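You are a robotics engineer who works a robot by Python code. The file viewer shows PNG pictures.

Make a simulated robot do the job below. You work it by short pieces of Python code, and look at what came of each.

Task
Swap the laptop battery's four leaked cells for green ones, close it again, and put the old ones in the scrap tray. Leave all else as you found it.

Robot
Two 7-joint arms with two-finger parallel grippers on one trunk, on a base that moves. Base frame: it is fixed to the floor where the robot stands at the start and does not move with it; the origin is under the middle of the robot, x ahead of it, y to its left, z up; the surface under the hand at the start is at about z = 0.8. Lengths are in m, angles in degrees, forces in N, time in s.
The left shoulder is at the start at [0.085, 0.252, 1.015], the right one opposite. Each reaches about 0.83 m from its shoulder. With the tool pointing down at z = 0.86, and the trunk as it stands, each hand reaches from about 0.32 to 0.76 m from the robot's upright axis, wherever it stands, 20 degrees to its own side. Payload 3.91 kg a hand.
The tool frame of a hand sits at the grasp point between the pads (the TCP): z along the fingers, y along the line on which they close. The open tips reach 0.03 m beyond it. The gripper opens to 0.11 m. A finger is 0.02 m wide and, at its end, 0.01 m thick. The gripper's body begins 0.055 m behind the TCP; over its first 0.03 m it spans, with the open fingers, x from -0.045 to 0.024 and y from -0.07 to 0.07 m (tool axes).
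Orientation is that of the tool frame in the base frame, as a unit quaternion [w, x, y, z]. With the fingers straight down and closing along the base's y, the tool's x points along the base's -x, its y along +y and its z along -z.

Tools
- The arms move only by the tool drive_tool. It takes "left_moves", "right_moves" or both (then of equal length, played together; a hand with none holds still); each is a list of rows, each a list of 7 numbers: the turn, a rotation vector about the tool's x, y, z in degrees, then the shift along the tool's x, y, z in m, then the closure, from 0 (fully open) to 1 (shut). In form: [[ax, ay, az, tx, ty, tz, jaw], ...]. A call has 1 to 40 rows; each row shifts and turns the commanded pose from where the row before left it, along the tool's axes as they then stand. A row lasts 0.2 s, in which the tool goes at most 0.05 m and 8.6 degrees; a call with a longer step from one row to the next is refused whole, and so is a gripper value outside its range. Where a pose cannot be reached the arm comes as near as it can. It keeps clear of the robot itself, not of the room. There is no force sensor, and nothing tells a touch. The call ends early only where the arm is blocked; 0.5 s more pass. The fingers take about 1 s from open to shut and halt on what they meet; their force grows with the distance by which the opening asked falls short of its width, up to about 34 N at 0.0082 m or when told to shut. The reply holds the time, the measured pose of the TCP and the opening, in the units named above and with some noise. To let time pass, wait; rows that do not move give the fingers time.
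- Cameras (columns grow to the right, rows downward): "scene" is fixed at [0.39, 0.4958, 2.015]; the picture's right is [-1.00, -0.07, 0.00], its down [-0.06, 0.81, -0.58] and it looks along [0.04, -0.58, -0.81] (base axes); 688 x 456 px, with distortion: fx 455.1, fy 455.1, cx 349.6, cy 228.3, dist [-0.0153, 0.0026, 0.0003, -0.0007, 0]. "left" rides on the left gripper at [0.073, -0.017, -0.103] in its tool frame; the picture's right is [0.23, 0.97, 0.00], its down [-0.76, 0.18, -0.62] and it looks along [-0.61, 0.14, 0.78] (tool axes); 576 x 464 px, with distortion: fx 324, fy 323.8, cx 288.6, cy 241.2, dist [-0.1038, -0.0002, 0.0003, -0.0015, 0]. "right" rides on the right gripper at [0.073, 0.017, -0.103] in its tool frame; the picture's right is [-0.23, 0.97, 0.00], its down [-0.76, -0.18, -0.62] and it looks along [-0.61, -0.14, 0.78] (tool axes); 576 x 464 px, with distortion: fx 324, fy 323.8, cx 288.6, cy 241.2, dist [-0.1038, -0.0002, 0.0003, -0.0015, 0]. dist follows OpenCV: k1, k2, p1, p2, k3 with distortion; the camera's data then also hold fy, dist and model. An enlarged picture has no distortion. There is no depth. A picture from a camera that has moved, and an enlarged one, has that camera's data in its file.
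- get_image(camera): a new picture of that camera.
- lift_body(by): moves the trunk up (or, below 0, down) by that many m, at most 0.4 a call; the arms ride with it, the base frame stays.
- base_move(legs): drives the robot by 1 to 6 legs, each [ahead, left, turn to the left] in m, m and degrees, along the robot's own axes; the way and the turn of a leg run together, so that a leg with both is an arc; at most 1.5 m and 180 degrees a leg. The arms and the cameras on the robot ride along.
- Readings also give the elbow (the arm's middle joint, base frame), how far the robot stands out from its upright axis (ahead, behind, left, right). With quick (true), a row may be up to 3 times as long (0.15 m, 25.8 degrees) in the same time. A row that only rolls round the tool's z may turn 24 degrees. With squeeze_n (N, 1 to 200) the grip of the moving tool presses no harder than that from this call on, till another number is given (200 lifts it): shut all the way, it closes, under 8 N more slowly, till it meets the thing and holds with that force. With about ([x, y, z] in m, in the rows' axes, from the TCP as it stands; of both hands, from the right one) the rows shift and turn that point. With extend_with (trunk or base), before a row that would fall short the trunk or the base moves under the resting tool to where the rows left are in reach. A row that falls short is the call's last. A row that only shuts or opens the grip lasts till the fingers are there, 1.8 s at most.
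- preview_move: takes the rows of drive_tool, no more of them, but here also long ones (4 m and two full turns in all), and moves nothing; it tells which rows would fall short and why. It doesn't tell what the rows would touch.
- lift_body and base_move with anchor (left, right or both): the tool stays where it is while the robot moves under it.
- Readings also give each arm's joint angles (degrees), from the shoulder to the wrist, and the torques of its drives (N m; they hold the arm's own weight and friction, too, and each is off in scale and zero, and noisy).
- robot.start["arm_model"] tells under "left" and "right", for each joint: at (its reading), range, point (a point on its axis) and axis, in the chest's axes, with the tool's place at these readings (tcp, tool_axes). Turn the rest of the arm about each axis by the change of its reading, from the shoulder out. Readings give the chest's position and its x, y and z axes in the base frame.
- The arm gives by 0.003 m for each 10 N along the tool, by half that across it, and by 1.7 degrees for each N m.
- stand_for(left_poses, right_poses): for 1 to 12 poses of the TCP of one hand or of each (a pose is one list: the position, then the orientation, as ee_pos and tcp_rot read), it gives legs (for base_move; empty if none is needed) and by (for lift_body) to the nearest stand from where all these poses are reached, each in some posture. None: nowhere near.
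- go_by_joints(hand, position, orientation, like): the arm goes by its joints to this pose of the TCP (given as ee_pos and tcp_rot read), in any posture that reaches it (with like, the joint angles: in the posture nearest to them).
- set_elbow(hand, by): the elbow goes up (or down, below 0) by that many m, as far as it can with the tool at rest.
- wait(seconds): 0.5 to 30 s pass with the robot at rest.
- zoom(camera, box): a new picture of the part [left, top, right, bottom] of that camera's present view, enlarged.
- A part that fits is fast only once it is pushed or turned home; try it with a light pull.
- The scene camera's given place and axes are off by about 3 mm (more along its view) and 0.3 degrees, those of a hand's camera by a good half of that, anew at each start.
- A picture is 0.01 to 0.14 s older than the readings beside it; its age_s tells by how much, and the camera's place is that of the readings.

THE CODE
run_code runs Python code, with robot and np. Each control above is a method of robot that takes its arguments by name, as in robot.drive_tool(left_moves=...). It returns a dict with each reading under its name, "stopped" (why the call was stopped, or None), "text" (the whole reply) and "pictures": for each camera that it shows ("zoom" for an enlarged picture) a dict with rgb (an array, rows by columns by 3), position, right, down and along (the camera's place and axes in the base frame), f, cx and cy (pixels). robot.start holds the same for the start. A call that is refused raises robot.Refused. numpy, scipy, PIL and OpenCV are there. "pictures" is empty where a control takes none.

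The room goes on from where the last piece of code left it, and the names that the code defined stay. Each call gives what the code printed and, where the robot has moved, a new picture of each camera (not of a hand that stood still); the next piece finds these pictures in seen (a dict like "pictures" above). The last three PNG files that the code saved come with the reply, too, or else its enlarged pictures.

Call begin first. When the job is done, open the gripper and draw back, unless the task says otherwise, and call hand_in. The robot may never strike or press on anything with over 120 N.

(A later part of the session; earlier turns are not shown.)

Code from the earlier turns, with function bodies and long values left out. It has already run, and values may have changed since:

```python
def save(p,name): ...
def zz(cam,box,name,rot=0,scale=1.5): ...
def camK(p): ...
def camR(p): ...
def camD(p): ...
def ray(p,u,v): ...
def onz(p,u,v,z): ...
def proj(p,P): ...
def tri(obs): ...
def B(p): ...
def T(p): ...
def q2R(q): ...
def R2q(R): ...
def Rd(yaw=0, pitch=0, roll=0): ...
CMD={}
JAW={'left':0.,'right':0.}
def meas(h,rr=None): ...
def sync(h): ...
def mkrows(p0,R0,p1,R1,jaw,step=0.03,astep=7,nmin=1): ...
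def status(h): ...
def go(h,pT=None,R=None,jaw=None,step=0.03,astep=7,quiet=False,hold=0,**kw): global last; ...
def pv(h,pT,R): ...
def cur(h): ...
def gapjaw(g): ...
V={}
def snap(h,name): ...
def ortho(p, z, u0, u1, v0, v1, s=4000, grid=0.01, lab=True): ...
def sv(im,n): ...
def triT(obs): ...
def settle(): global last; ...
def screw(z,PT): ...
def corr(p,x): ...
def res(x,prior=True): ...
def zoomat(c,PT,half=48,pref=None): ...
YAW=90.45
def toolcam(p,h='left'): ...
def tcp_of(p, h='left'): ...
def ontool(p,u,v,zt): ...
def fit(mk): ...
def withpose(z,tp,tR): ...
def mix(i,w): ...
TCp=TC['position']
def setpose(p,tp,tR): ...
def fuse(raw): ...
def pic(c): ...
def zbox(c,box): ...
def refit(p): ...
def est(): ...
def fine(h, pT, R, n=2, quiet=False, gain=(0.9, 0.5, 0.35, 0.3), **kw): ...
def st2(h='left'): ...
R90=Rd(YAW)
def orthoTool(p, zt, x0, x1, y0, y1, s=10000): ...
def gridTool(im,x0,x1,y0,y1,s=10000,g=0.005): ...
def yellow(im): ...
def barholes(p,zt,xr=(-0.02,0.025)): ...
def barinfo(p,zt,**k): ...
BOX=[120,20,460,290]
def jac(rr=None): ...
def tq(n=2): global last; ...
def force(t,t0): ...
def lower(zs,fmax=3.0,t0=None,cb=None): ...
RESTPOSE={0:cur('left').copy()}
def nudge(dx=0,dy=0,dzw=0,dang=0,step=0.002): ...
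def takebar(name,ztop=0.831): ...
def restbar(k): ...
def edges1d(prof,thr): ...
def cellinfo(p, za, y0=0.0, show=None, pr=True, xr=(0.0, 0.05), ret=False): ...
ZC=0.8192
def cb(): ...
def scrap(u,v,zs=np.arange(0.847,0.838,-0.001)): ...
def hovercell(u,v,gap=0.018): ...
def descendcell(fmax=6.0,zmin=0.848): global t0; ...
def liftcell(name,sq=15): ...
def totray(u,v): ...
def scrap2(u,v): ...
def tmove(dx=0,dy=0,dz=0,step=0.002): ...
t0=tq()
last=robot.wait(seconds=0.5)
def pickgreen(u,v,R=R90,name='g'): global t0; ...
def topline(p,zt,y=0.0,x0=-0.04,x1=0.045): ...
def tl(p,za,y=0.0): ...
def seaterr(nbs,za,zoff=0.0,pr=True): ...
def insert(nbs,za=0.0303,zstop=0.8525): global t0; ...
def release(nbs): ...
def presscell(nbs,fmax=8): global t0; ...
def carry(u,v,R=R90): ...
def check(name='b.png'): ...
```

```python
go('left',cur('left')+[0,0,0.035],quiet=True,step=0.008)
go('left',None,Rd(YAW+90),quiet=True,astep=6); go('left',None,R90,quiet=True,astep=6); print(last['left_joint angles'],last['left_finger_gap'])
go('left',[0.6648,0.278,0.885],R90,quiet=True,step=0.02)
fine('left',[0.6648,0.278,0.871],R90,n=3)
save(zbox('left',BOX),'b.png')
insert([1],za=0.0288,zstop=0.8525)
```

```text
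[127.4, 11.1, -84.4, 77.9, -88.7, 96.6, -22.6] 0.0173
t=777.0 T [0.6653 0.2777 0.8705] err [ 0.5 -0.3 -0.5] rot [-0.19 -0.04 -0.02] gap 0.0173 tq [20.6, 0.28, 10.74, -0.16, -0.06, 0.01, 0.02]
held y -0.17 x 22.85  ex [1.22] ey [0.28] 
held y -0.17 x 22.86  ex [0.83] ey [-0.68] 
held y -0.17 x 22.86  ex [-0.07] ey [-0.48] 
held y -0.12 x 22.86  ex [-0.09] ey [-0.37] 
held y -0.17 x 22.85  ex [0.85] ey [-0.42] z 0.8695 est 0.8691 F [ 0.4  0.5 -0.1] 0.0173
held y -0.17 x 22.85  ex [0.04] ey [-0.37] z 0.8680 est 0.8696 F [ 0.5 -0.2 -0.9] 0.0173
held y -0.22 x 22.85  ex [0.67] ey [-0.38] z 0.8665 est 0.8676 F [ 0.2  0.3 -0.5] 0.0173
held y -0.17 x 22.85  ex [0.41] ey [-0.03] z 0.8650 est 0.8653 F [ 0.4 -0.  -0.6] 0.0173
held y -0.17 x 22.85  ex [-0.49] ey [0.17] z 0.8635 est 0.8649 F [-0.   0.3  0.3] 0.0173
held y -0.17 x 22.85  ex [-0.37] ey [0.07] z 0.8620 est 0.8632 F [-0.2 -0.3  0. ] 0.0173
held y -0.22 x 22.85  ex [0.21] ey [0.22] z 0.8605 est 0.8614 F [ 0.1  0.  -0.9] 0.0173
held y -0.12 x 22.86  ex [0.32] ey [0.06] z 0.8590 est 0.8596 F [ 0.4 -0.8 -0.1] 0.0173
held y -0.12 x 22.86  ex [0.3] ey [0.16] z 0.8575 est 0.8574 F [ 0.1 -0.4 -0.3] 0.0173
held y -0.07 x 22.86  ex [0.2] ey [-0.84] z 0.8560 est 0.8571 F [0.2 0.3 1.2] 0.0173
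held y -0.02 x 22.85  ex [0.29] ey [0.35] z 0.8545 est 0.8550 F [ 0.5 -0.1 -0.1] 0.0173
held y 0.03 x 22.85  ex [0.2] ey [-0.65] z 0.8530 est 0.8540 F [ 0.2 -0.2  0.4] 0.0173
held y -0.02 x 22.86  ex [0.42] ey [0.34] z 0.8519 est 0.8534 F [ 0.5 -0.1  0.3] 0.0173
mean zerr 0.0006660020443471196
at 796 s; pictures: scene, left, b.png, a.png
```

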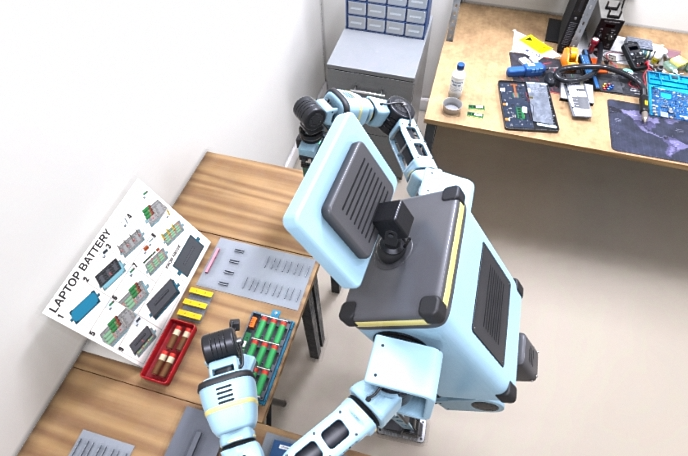

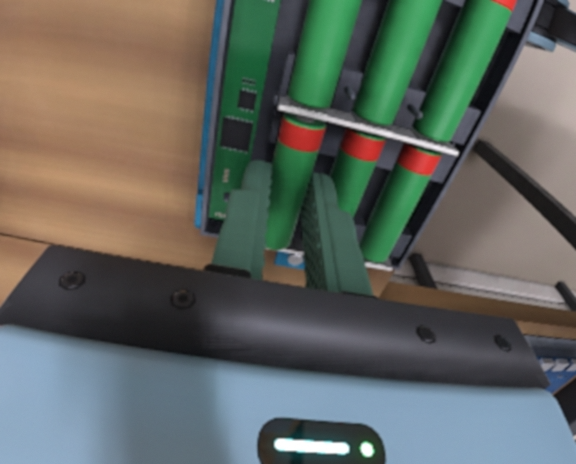

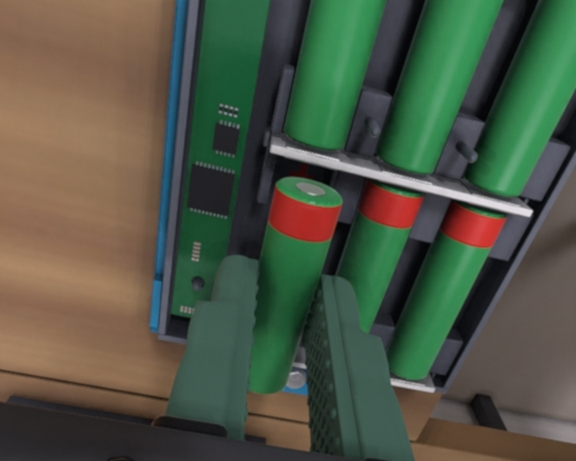

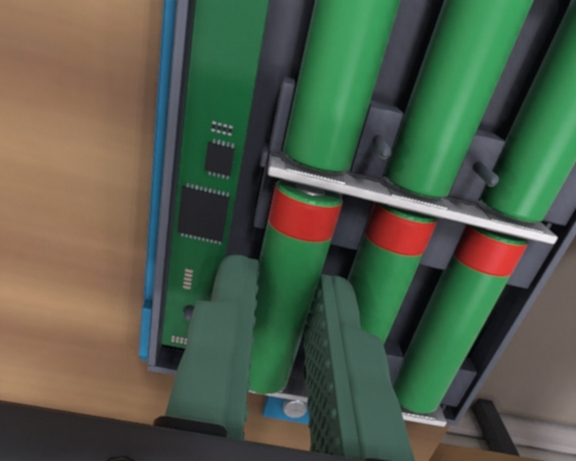

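```python
release([1]); presscell([1])
go('left',[0.638,0.277,0.875],quiet=True); settle(); check('b.png')
go('left',[0.645,0.17,0.96],quiet=True,jaw=0.0); settle()
p=zbox('left',[130,0,450,258]); sv(ortho(p,0.8283,0.58,0.71,0.085,0.325,4800,None),'c.png')
```

```text
open [ 3.9 -1.4 -0.6] 0.0192
cell y 0.88 dia 17.93 band x [31.34 22.19]
cell y 29.24 dia 16.31 band x [32.06 22.89]
up [0.1 0.  1. ] 0.0198
cell y 0.18 dia 17.94 band x [31.3  22.17]
cell y 28.50 dia 16.46 band x [32.13 23.  ]
cell y 0.09 dia 17.96 band x [31.36 22.23]
cell y 28.36 dia 16.46 band x [32.17 23.06]
z 0.8610 est 0.8618 [-0.2 -0.3 -0.3] [np.float64(23.61), np.float64(24.43)]
z 0.8600 est 0.8600 [ 0.  -0.2 -0.3] [np.float64(23.27), np.float64(24.08)]
z 0.8590 est 0.8593 [0.2 0.3 0.1] [np.float64(22.78), np.float64(23.61)]
z 0.8580 est 0.8593 [ 0.3  0.2 -0.1] [np.float64(22.73), np.float64(23.57)]
z 0.8570 est 0.8584 [ 0.2 -0.5  0.4] [np.float64(22.43), np.float64(23.19)]
z 0.8560 est 0.8586 [ 0.1 -0.5  5.9] [np.float64(21.8), np.float64(21.9)]
z 0.8550 est 0.8586 [-0.1 -1.6 10.1] [np.float64(21.8), np.float64(21.9)]
at 817 s; pictures: scene, left, a.png, b.png, c.png
```

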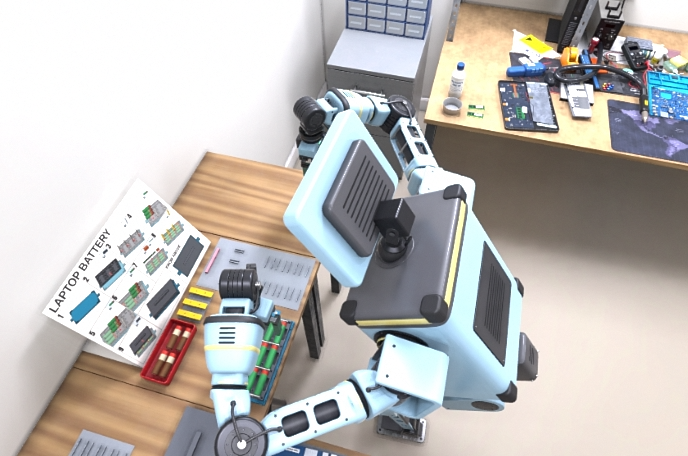

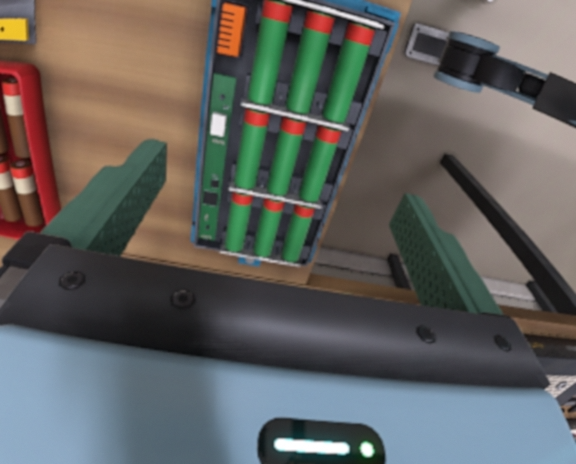

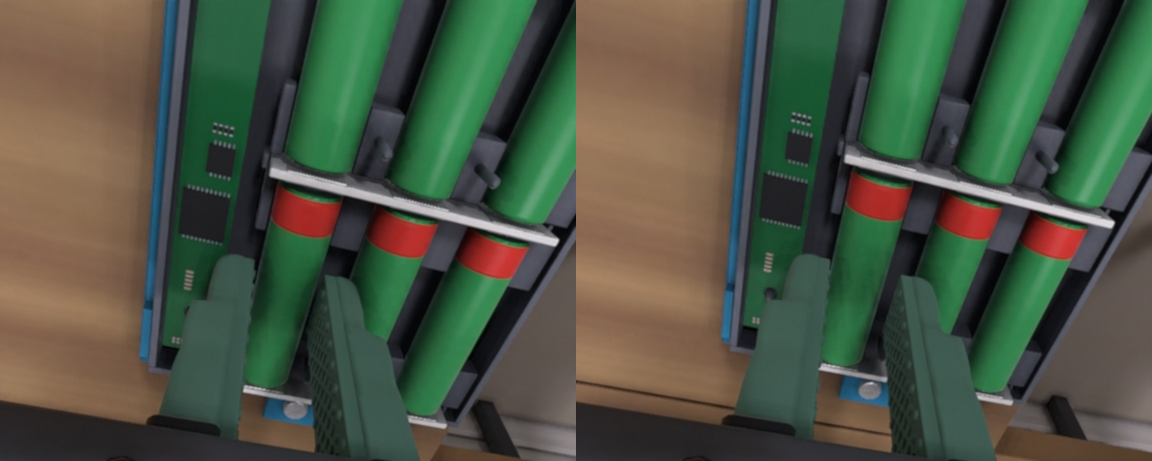

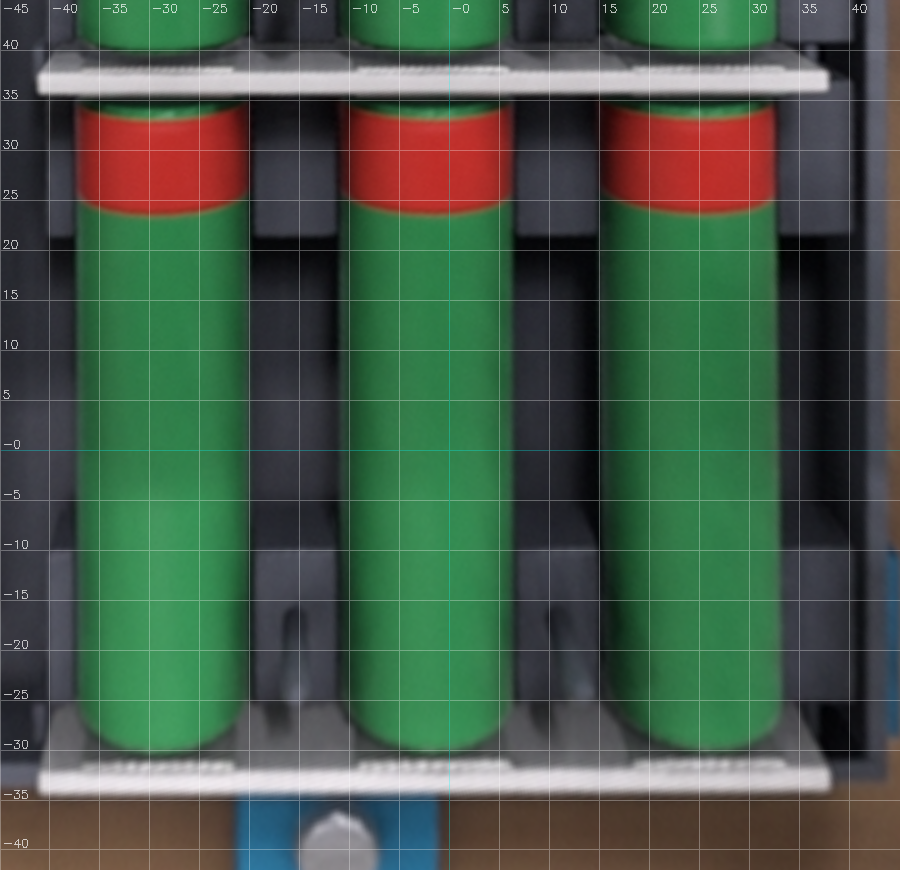

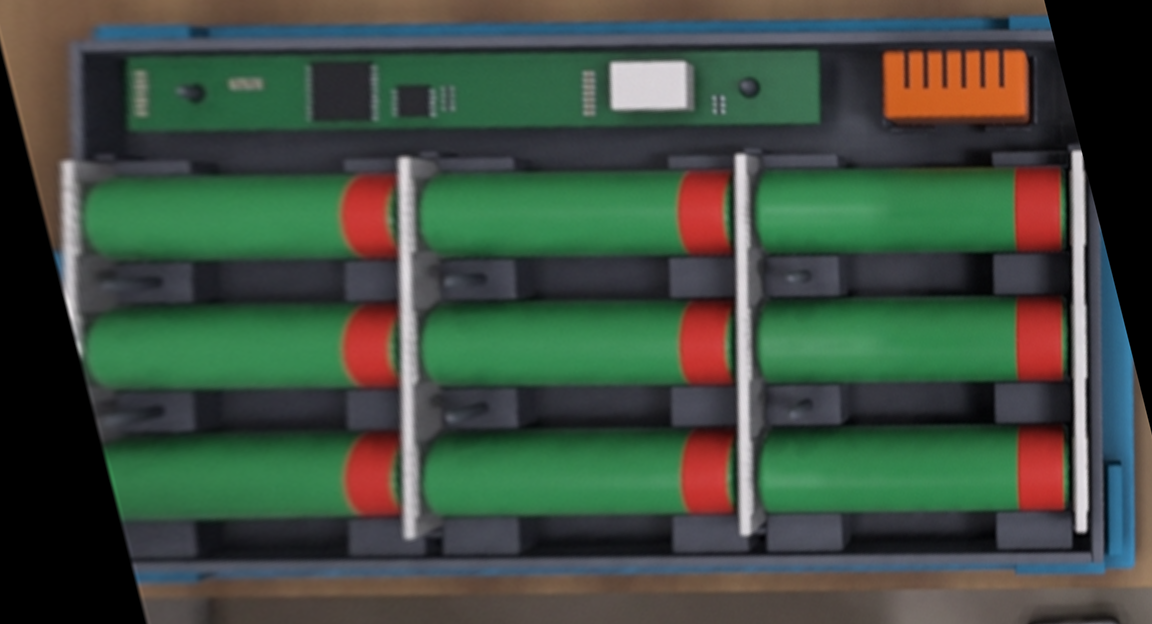

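```python
def barfit(p,zt=0.0248):
    # hole centres from the dark/non-yellow blobs; depth from their 28 mm pitch
    h=barholes(p,zt); d=h[1,:2]-h[0,:2]; z=(zt-TCp[2])*0.028/np.linalg.norm(d)+TCp[2]
    h=barholes(p,z); d=h[1,:2]-h[0,:2]
    return h[:,:2].mean(0),np.degrees(np.arctan2(-d[0],d[1])),z
def bands(p,za):
    o=[cellinfo(p,za,y0,pr=False,xr=(0.03,0.062)) for y0 in (-0.028,0,0.028)]
    return np.array([np.mean([c[2][-1] for c in o]),(o[0][0]+0.028+o[1][0])/2]),np.degrees(np.arctan2(-(o[2][2][-1]-o[0][2][-1]),0.056)),o
for k in ['bA1','bA2','bB2','bC2']:
    c,a,z=barfit(V[k]); b,ab,o=bands(V[k],z+0.0121)
    print(k,c*1000,round(a,2),round(z,4),'| bands',b*1000,round(ab,2),'| diff',(b-c)*1000,[np.round(x[0]*1000,2) for x in o],[np.round(x[2][-1]*1000,2) for x in o])
def getbar(k):
    global t0
    c=RESTPOSE[k]
    go('left',[c[0]-0.01,c[1],0.89],R90,quiet=True,jaw=gapjaw(0.080))
    fine('left',[c[0],c[1],0.853],R90,n=3)
    for i in range(3):
        cc,a,z=barfit(zbox('left',BOX),0.039); print('bar',cc*1000,round(a,2),round(z,4))
        if abs(cc[0]+0.003)<0.0007 and abs(cc[1]-0.0002)<0.0007: break
        nudge(0.8*(cc[0]+0.003),0.8*(cc[1]-0.0002))
    t0=tq()
    nudge(0,0,-(z-0.030),step=0.003); cc,a,z=barfit(zbox('left',BOX),0.03); print('bar',cc*1000,round(a,2),round(z,4))
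    nudge(0,0.7*(cc[1]-0.0002),-(z-0.025)); cc,a,z=barfit(zbox('left',BOX),0.025); print('bar',cc*1000,round(a,2),round(z,4),force(tq(),t0))
    go('left',jaw=gapjaw(0.05),squeeze_n=15,quiet=True); settle(); st2()
    cc,a,z=barfit(zbox('left',BOX)); print('grip',cc*1000,round(a,2),round(z,4))
    go('left',cur('left')+[0,0,0.012],step=0.003,quiet=True); settle()
    p=zbox('left',BOX); cc,a,z=barfit(p); print('held',cc*1000,round(a,2),round(z,4)); save(p,'a.png')
getbar(2)
```

```text
bA1 [-3.3216  0.1397] -0.39 0.0253 | bands [43.0189 -0.0569] -0.33 | diff [46.3406 -0.1966] [np.float64(-28.15), np.float64(0.04), np.float64(28.19)] [np.float64(42.88), np.float64(42.97), np.float64(43.21)]
bA2 [-3.3381  0.2084] -0.42 0.0253 | bands [43.0308 -0.0569] -0.33 | diff [46.369  -0.2653] [np.float64(-28.15), np.float64(0.04), np.float64(28.19)] [np.float64(42.89), np.float64(42.98), np.float64(43.22)]
bB2 [-3.2079  0.2017] -0.43 0.0247 | bands [43.15   -0.0323] -0.3 | diff [46.358 -0.234] [np.float64(-28.15), np.float64(0.09), np.float64(28.19)] [np.float64(43.03), np.float64(43.1), np.float64(43.32)]
bC2 [-1.9274  0.2412] -0.36 0.0242 | bands [44.4573  0.5898] -0.33 | diff [46.3847  0.3486] [np.float64(-27.45), np.float64(0.63), np.float64(28.79)] [np.float64(44.27), np.float64(44.51), np.float64(44.59)]
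t=824.0 T [0.8798 0.1452 0.8528] err [ 0.1 -1.6 -0.2] rot [-0.01 -0.12  0.14] gap 0.0799 tq [33.11, -0.03, 8.17, 0.68, -0.08, -0.02, -0.01]
bar [-2.4309  0.4331] -0.16 0.0392
bar [-2.9821  0.1339] -0.08 0.0309
bar [-2.0089 -0.3259] -0.2 0.0249 [-0.0166 -0.3884 -0.0706]
t=830.4 T [0.8794 0.1473 0.8369] err [-0.3  0.5 -1. ] rot [ 0.07 -0.09  0.16] gap 0.0717 tq [33.49, 0.4, 8.12, 0.64, -0.13, 0.02, 0.05]
grip [-2.0451  0.3012] -0.22 0.0238
held [-2.02    0.2951] -0.25 0.0237
at 832 s; pictures: scene, left, a.png
```

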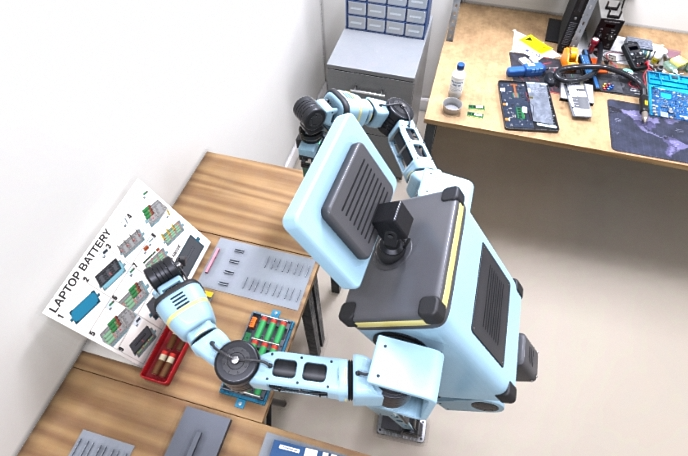

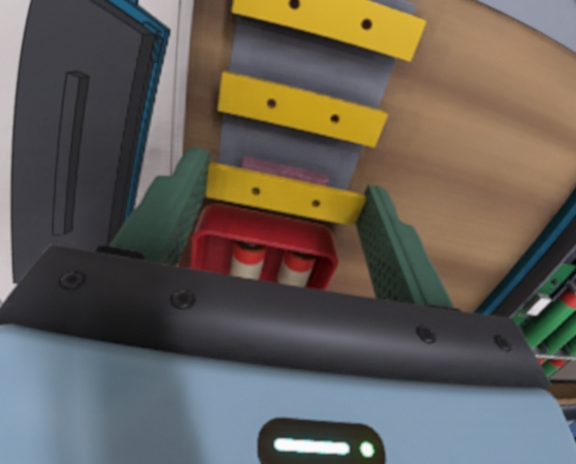

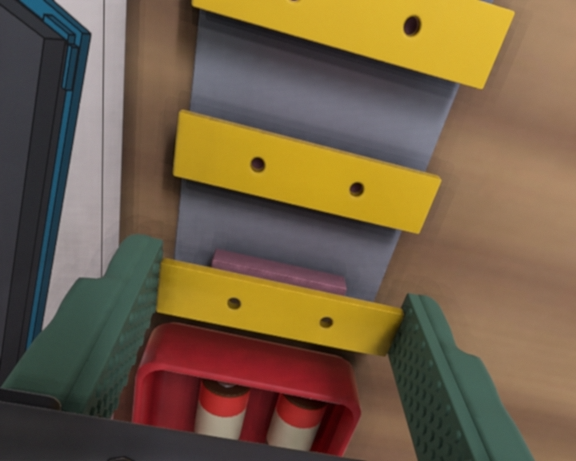

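```python
def barerr(zb,zoff,pr=True):
    p=zbox('left',BOX); h=barholes(p,zb); c=h[:,:2].mean(0); d=h[1,:2]-h[0,:2]; a=np.degrees(np.arctan2(-d[0],d[1]))
    b,ab,o=bands(p,cur('left')[2]+zoff-ZC)
    e=b-c-np.array([0.04637,-0.0002])
    if pr: print('bar',np.round(c*1000,2),'pitch %.2f ang %.2f/%.2f'%(np.linalg.norm(d)*1000,a,ab),'e',np.round(e*1000,2),end=' ')
    return e,ab-a-0.1,p
def hoverbar(u,v,zb):
    global zerr
    go('left',cur('left')+[0,0,0.035],step=0.008,quiet=True)
    go('left',[u,v,0.885],R90,quiet=True,step=0.025)
    fine('left',[u,v,0.868],R90,n=3)
    zerr=[]
    for z in (0.866,0.8313+zb+0.0075,0.8313+zb+0.0065,0.8313+zb+0.006):
        c=cur('left'); go('left',[c[0],c[1],z],quiet=True); settle(); zerr.append(T(est()[0])[2]-z)
        e,da,p=barerr(zb,np.mean(zerr)); print('zerr',np.round(zerr[-1]*1000,1))
        if np.abs(e).max()>0.0004: nudge(*(0.65*e))
    e,da,p=barerr(zb,np.mean(zerr)); print(da)
    save(zbox('left',[190,120,380,273]),'a.png')
hoverbar(0.6368,0.2975,0.0238)
```

```text
t=840.1 T [0.638  0.2969 0.8678] err [ 1.2 -0.6 -0.2] rot [-0.05  0.12  0.04] gap 0.0717 tq [18.47, 0.01, 10.06, 0.23, -0.1, -0.02, 0.07]
bar [-2.08  0.24] pitch 28.01 ang -0.17/-0.23 e [-0.29  0.38] zerr 0.3
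bar [-2.09  0.23] pitch 28.02 ang -0.19/-0.23 e [-0.41  0.42] zerr 0.9
bar [-2.06  0.24] pitch 28.01 ang -0.15/-0.24 e [-0.59 -0.62] zerr -0.6
bar [-2.07  0.24] pitch 28.01 ang -0.16/-0.23 e [0.34 0.35] zerr 0.7
bar [-2.08  0.22] pitch 28.03 ang -0.18/-0.24 e [0.35 0.34] -0.15933946582868747
at 846 s; pictures: scene, left, a.png
```

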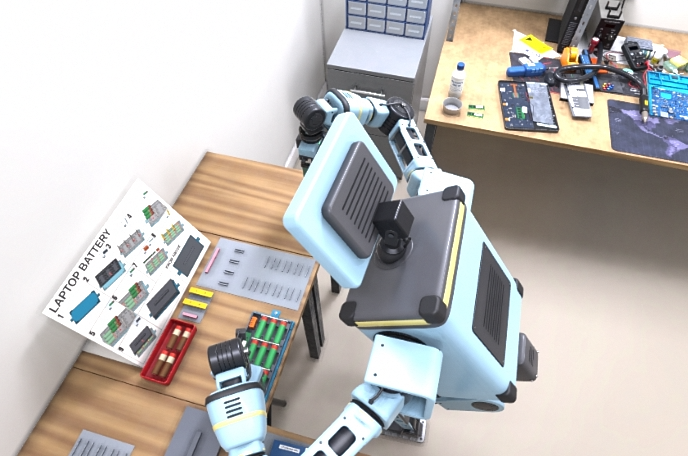

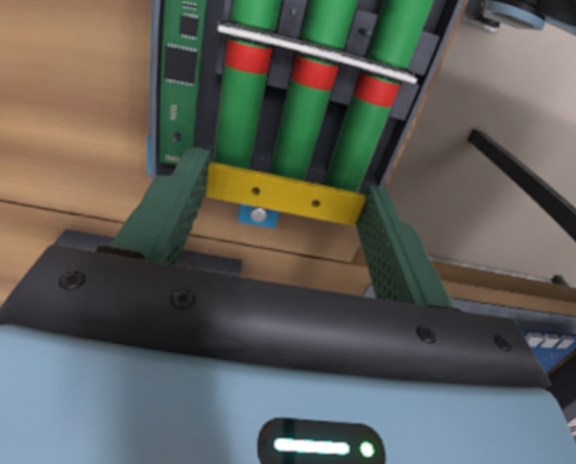

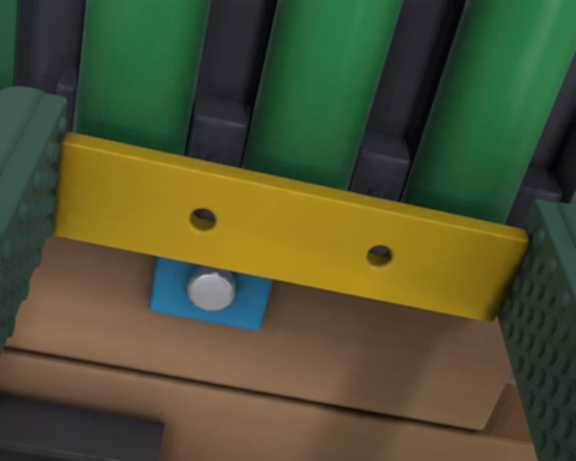

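```python
def lowerbar(zb,fmax=5.0):
    global t0
    t0=tq(); z=cur('left')[2]; zseat=0.8313+zb
    for i in range(12):
        z-=0.001; c=cur('left'); go('left',[c[0],c[1],z],quiet=True); F=force(tq(1),t0); ze=T(est()[0])[2]
        if F[2]<1.5: zerr.append(ze-z)
        e,da,p=barerr(zb,np.mean(zerr) if F[2]<1.5 else ze-z); print('z %.4f above seat %.1f'%(z,(ze-zseat)*1000),'F',np.round(F,1))
        if F[2]>fmax: break
        if np.abs(e).max()>0.0006:
            pp,R=CMD['left']; go('left',T(pp+R@np.array([0.5*e[0]*(abs(e[0])>0.0005),0.5*e[1]*(abs(e[1])>0.0005),0])),quiet=True)
    save(zbox('left',[190,120,380,273]),'a.png')
lowerbar(0.0238)
```

```text
bar [-2.05  0.24] pitch 28.01 ang -0.13/-0.23 e [0.34 0.32] z 0.8601 above seat 5.5 F [ 0.6  0.3 -0.9]
bar [-2.06  0.23] pitch 28.02 ang -0.16/-0.22 e [0.42 0.31] z 0.8591 above seat 3.5 F [ 0.  -0.1 -0.3]
bar [-2.02  0.24] pitch 28.00 ang -0.13/-0.23 e [-0.63  0.55] z 0.8581 above seat 3.9 F [-0.2 -0.2 -0.1]
bar [-2.06  0.23] pitch 28.01 ang -0.14/-0.22 e [ 0.25 -0.41] z 0.8571 above seat 2.6 F [ 0.2  0.4 -0.1]
bar [-2.08  0.21] pitch 28.02 ang -0.16/-0.23 e [ 0.24 -0.34] z 0.8561 above seat 1.7 F [ 0.1 -0.3  0.4]
bar [-2.11  0.19] pitch 28.03 ang -0.21/-0.22 e [ 0.19 -0.24] z 0.8551 above seat 0.8 F [-0.1  0.2  1. ]
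bar [-2.12  0.19] pitch 28.03 ang -0.19/-0.21 e [ 0.11 -0.19] z 0.8541 above seat 0.8 F [0.  0.2 4.4]
bar [-2.11  0.18] pitch 28.01 ang -0.21/-0.19 e [ 0.09 -0.22] z 0.8531 above seat 0.8 F [-0.3  0.8  7.1]
at 855 s; pictures: scene, left, a.png
```

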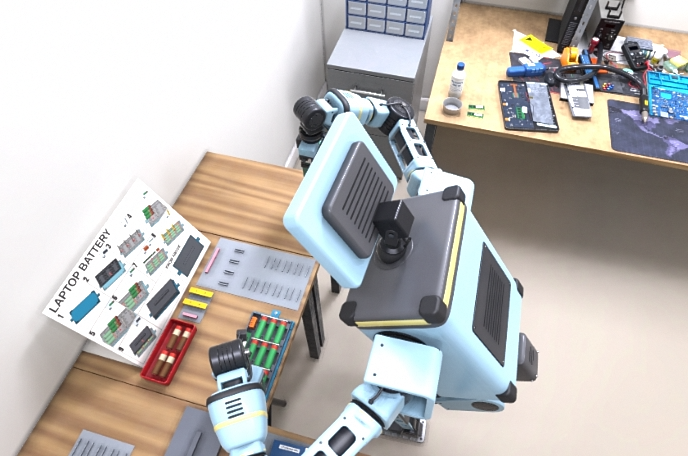

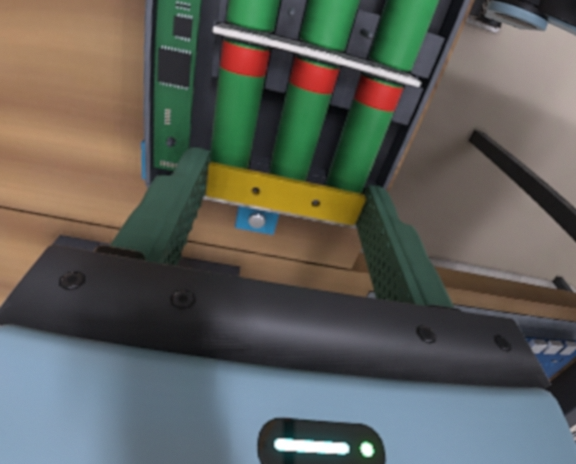

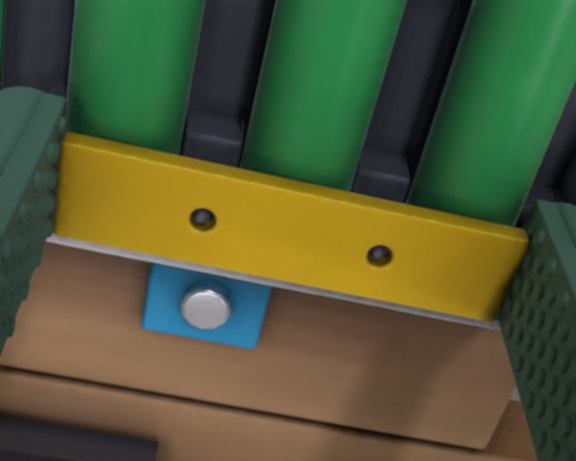

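```python
def cmpbar(ref,p,name='a.png'):
    ims=[]
    for q in (ref,p):
        c,a,z=barfit(q); b,ab,o=bands(q,z+0.0121)
        print(c*1000,round(z,4),'diff',(b-c)*1000,'cell pitch %.2f'%((o[2][0]-o[0][0])*1000))
        ims.append(gridTool(orthoTool(q,z,c[0]-0.016,c[0]+0.016,c[1]-0.045,c[1]+0.045,12000),-0.016,0.016,-0.045,0.045,12000))
    sv(np.vstack(ims),name)
cmpbar(V['bC2'],zbox('left',BOX))
```

```text
[-1.9274  0.2412] 0.0242 diff [46.3847  0.3486] cell pitch 56.24
[-2.0668  0.1729] 0.0237 diff [46.5967 -0.4045] cell pitch 56.19
at 855 s; pictures: a.png
```

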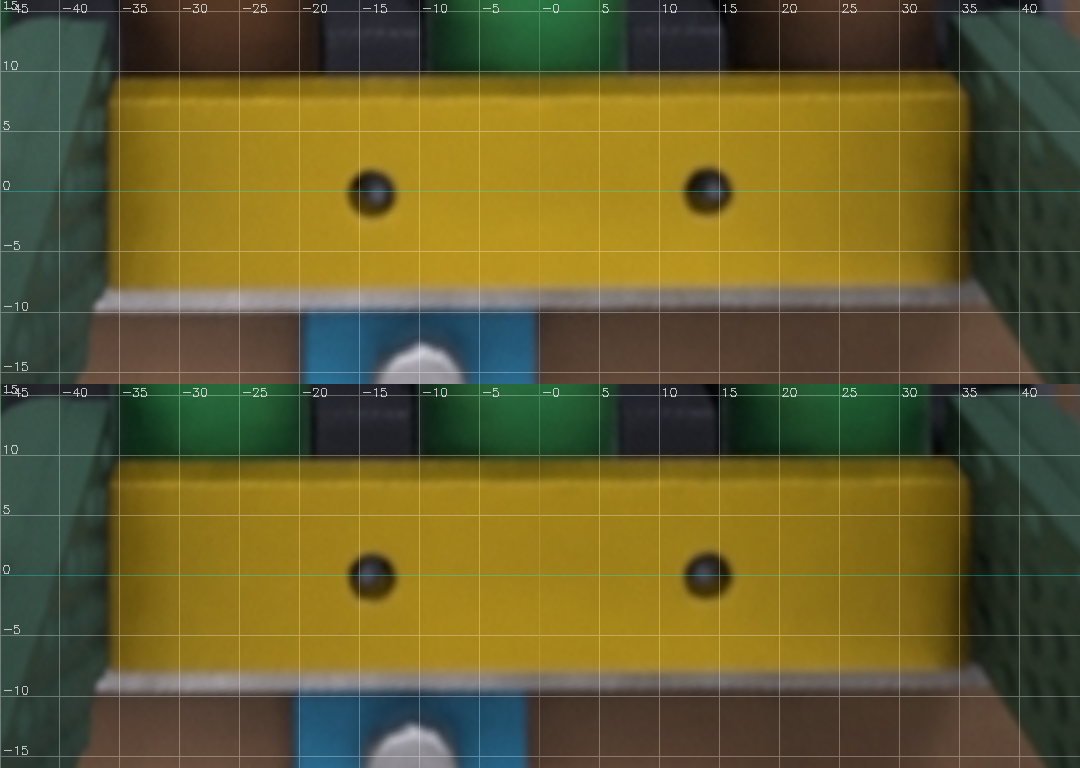

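```python
def finishbar(ref):
    global t0
    go('left',cur('left')+[0,0,0.001],quiet=True)
    go('left',jaw=gapjaw(0.080),quiet=True); settle()
    c=cur('left'); go('left',[c[0],c[1],0.868],quiet=True,step=0.003); settle()
    cc,a,z=barfit(zbox('left',BOX),0.037); print('free',cc*1000,z)
    go('left',jaw=1.0,quiet=True,squeeze_n=15); nudge(cc[0]+0.001,cc[1]); t0=tq(); c=cur('left')
    for z in np.arange(0.864,0.855,-0.001):
        go('left',[c[0],c[1],z],quiet=True); F=force(tq(1),t0); print('z %.4f est %.4f'%(z,T(est()[0])[2]),np.round(F,1))
        if F[2]>8: break
    go('left',[c[0],c[1]-0.002,0.870],quiet=True,step=0.003)
    go('left',jaw=gapjaw(0.084),quiet=True); settle()
    ims=[]
    for q in (ref,zbox('left',BOX)):
        c,a,z=barfit(q,0.039); b,ab,o=bands(q,z+0.0121)
        print(c*1000,round(z,4),'ang',round(a-ab,2),'diff',(b-c)*1000,'cell pitch %.2f'%((o[2][0]-o[0][0])*1000))
        ims.append(gridTool(orthoTool(q,z,c[0]-0.016,c[0]+0.016,c[1]-0.045,c[1]+0.045,12000),-0.016,0.016,-0.045,0.045,12000))
    sv(np.vstack(ims),'b.png')
finishbar(V['bC0'])
```

```text
free [-1.8753  0.5405] 0.03756089504481401
z 0.8640 est 0.8647 [ 0.1 -0.2 -0.7]
z 0.8630 est 0.8639 [-0.2 -0.2 -0. ]
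z 0.8620 est 0.8625 [-0.2 -0.3  0.4]
z 0.8610 est 0.8622 [0.4 0.4 3. ]
z 0.8600 est 0.8621 [0.6 0.5 6.6]
z 0.8590 est 0.8622 [ 2.9  1.8 11.6]
[-3.5174  0.1896] 0.0384 ang -0.0 diff [46.2774 -0.1216] cell pitch 56.28
[-2.4717 -0.2799] 0.0396 ang -0.1 diff [46.5297 -0.4986] cell pitch 56.23
at 873 s; pictures: scene, left, b.png
```

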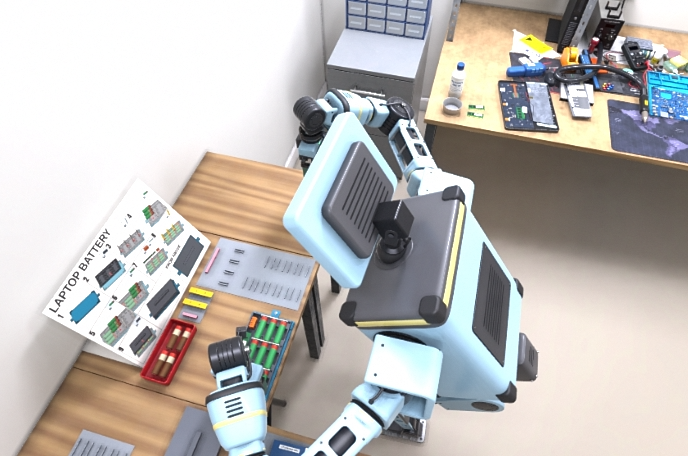

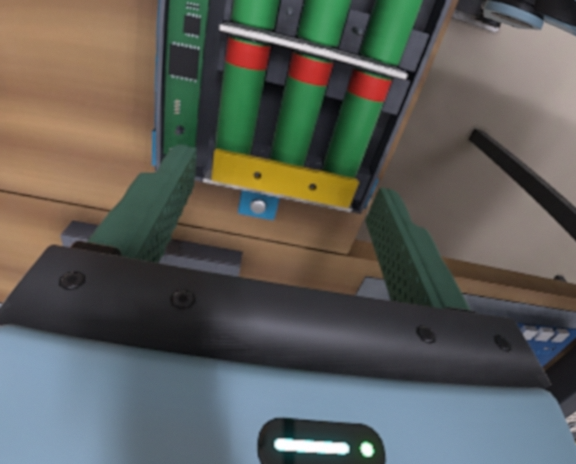

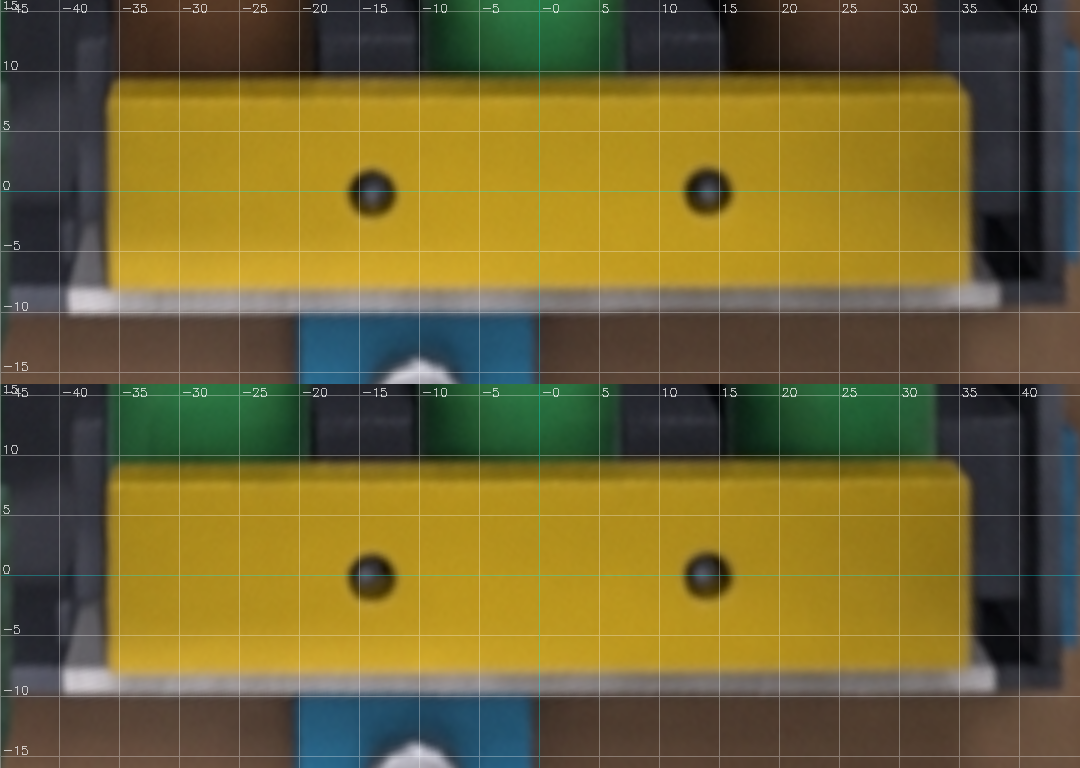

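```python
go('left',cur('left')+[0,0,0.015],quiet=True)
getbar(1)
cc,a,zb=barfit(zbox('left',BOX)); print(zb)
hoverbar(0.6375,0.2292+cc[0],zb)
```

```text
t=880.3 T [0.8801 0.1088 0.853 ] err [ 0.1 -0.6  0. ] rot [-0.02  0.15  0.07] gap 0.0798 tq [33.33, 0.33, 6.92, 1.23, -0.07, -0.07, 0.03]
bar [-4.5898  0.9072] -0.21 0.04
bar [-3.78   -0.3012] -0.28 0.0401
bar [-3.7375  0.6476] -0.22 0.0402
bar [-2.8959  0.1319] -0.37 0.0297
bar [-3.0927  0.4053] -0.28 0.0252 [-0.0662  0.3057  0.6946]
t=889.5 T [0.8801 0.1109 0.8378] err [ 0.6 -1.  -0.2] rot [0.01 0.15 0.07] gap 0.0715 tq [33.89, 0.05, 7.94, 0.9, -0.06, -0.02, 0.02]
grip [-3.1288  0.3195] -0.38 0.0251
held [-3.1459  0.3021] -0.4 0.0251
0.02500266478848666
t=899.4 T [0.6378 0.2271 0.8691] err [0.3 1.  1.1] rot [ 0.15 -0.35 -0.01] gap 0.0715 tq [20.63, 0.26, 9.64, 0.24, -0.09, 0.06, 0.02]
bar [-3.06  0.24] pitch 28.04 ang -0.32/-0.15 e [-0.6   1.07] zerr 1.2
bar [-3.03  0.26] pitch 28.04 ang -0.30/-0.15 e [ 0.14 -0.22] zerr 1.0
bar [-3.08  0.24] pitch 28.03 ang -0.33/-0.14 e [ 0.18 -0.2 ] zerr 1.5
bar [-3.07  0.24] pitch 28.05 ang -0.34/-0.14 e [ 0.24 -0.17] zerr 2.1
bar [-3.06  0.25] pitch 28.02 ang -0.33/-0.14 e [ 0.23 -0.2 ] 0.08721037656528538
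at 904 s; pictures: scene, left, a.png
```

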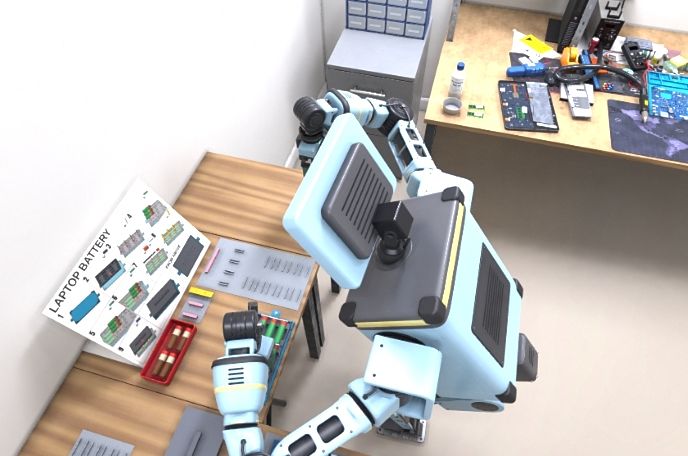

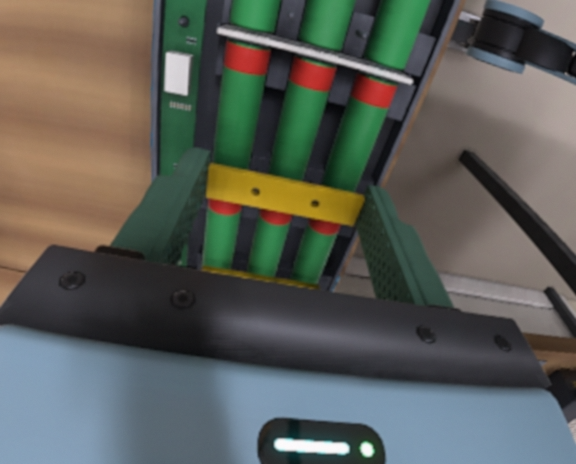

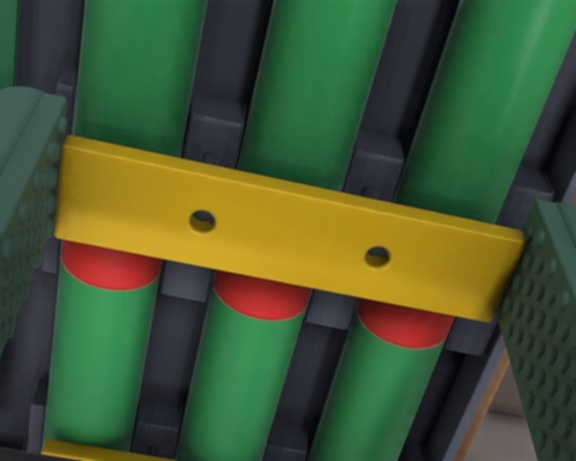

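```python
lowerbar(zb); cmpbar(V['bB2'],zbox('left',BOX),'b.png')
```

```text
bar [-3.05  0.24] pitch 28.03 ang -0.33/-0.14 e [ 0.   -0.08] z 0.8613 above seat 7.4 F [-0.3 -0.3  0.1]
bar [-3.05  0.24] pitch 28.04 ang -0.34/-0.14 e [0.17 0.55] z 0.8603 above seat 4.2 F [-0.3 -0.9 -0. ]
bar [-3.05  0.24] pitch 28.03 ang -0.32/-0.14 e [0.23 0.52] z 0.8593 above seat 3.3 F [ 0.3 -0.4 -0.6]
bar [-3.04  0.25] pitch 28.03 ang -0.31/-0.13 e [0.27 0.47] z 0.8583 above seat 2.1 F [ 0.  -0.7 -0.6]
bar [-3.06  0.24] pitch 28.01 ang -0.30/-0.14 e [0.3  0.57] z 0.8573 above seat 1.1 F [ 0.  -0.1  0.7]
bar [-3.08  0.22] pitch 28.03 ang -0.33/-0.14 e [0.36 0.52] z 0.8563 above seat 0.8 F [-0.4 -0.4 -0.6]
bar [-3.07  0.2 ] pitch 28.04 ang -0.28/-0.12 e [ 0.26 -0.06] z 0.8553 above seat 0.2 F [ 0.2 -0.1 -2.2]
bar [-3.11  0.19] pitch 28.03 ang -0.28/-0.15 e [ 0.22 -0.  ] z 0.8543 above seat -0.0 F [0.  0.1 2.9]
bar [-3.11  0.19] pitch 28.03 ang -0.30/-0.18 e [ 0.27 -0.05] z 0.8533 above seat -0.4 F [0.3 0.2 7. ]
[-3.2079  0.2017] 0.0247 diff [46.358 -0.234] cell pitch 56.34
[-3.0291  0.1742] 0.0249 diff [46.5161 -0.2065] cell pitch 56.44
at 914 s; pictures: scene, left, a.png, b.png
```

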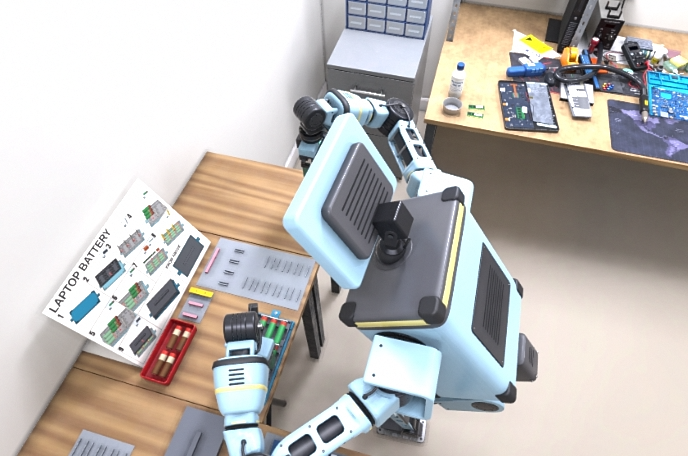

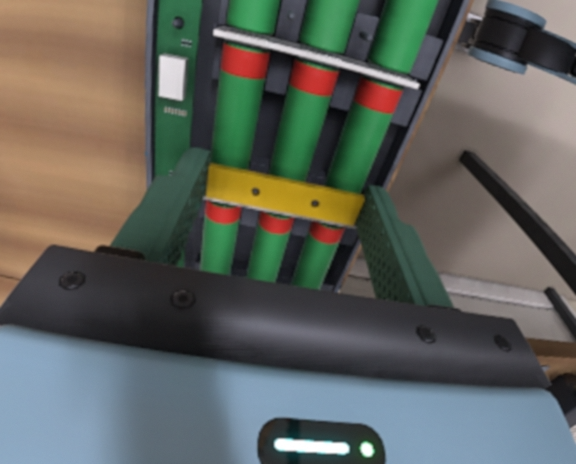

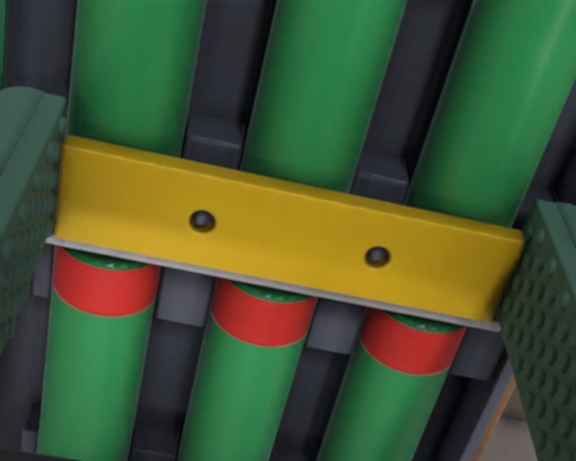

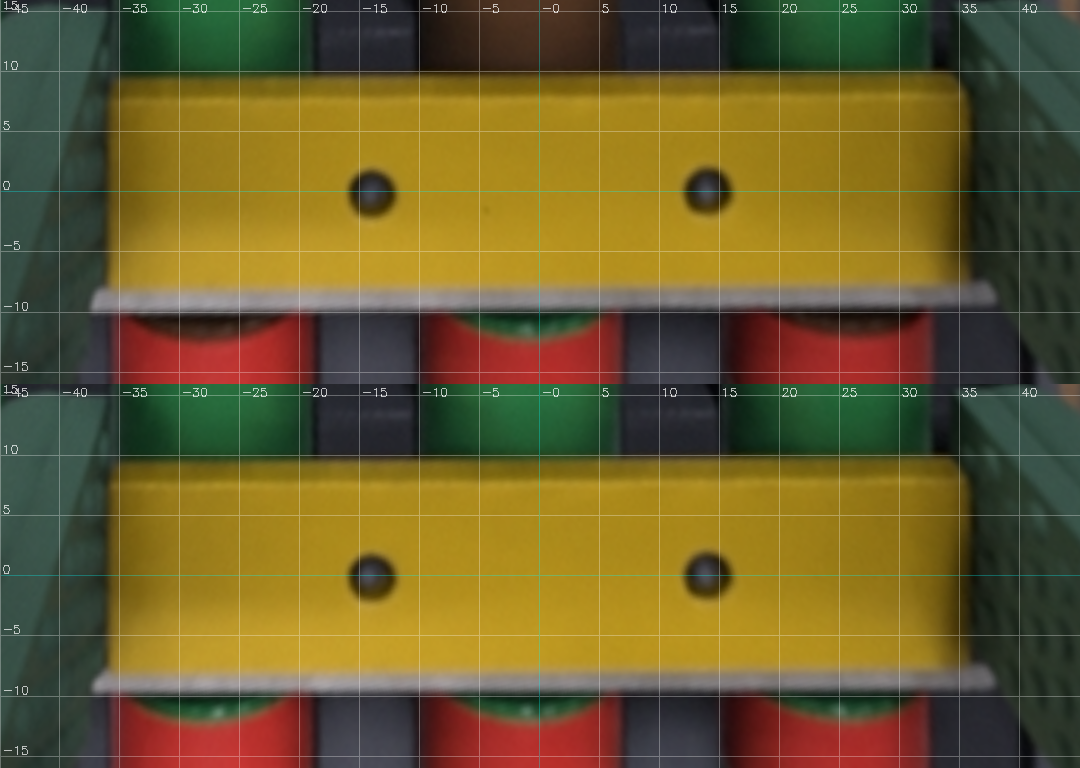

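```python
finishbar(V['bB0'])
go('left',cur('left')+[0,0,0.015],quiet=True)
getbar(0)
cc,a,zb=barfit(zbox('left',BOX)); print(zb)
hoverbar(0.6382,0.1588+cc[0],zb)
```

```text
free [-2.4892 -0.1508] 0.03729576716750073
z 0.8640 est 0.8641 [ 0.5  0.4 -0.9]
z 0.8630 est 0.8640 [ 0.1 -0.9 -1.2]
z 0.8620 est 0.8635 [ 0.2  0.1 -0.1]
z 0.8610 est 0.8625 [-1.1 -0.6  2.5]
z 0.8600 est 0.8624 [-1.1 -0.   6.8]
z 0.8590 est 0.8624 [-1.5 -0.1  9.6]
[-3.2281  0.9855] 0.0385 ang -0.08 diff [46.3329 -0.0697] cell pitch 56.28
[-2.7356  0.1517] 0.0395 ang -0.0 diff [46.1766 -0.0836] cell pitch 56.38
t=939.2 T [0.8816 0.073  0.8524] err [ 1.3  0.2 -0.6] rot [ 0.05 -0.04 -0.01] gap 0.0797 tq [33.29, 0.67, 6.57, 0.52, -0.06, -0.01, 0.02]
bar [-2.0216  2.1359] -0.07 0.0394
bar [-3.6649  0.4031] -0.06 0.0396
bar [-3.2518  0.3728] -0.18 0.0297
bar [-3.2879  0.4227] -0.24 0.025 [ 0.0848 -0.0368  0.2469]
t=946.9 T [0.8791 0.0727 0.839 ] err [0.5 0.6 0.2] rot [ 0.06 -0.03 -0.  ] gap 0.0716 tq [33.54, -0.07, 6.58, 0.99, -0.07, 0.02, 0.03]
grip [-3.4593  0.4727] -0.17 0.0253
held [-3.3412  0.3449] -0.32 0.025
0.025035943070653863
t=956.7 T [0.6378 0.1556 0.869 ] err [-0.4  0.1  1. ] rot [ 0.08 -0.09  0.  ] gap 0.0716 tq [22.13, 0.46, 10.04, -0.2, -0.09, 0.07, 0.03]
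bar [-3.34  0.27] pitch 28.02 ang -0.30/-0.21 e [0.27 0.25] zerr 1.3
bar [-3.31  0.29] pitch 28.02 ang -0.34/-0.21 e [-0.22  0.38] zerr 0.5
bar [-3.18  0.38] pitch 27.97 ang -0.18/-0.21 e [-0.55 -0.68] zerr 0.3
bar [-3.29  0.3 ] pitch 28.03 ang -0.30/-0.21 e [-0.36 -0.58] zerr 0.8
bar [-3.36  0.26] pitch 28.03 ang -0.28/-0.21 e [-0.28  0.48] -0.03254239835846376
at 962 s; pictures: scene, left, b.png, a.png
```

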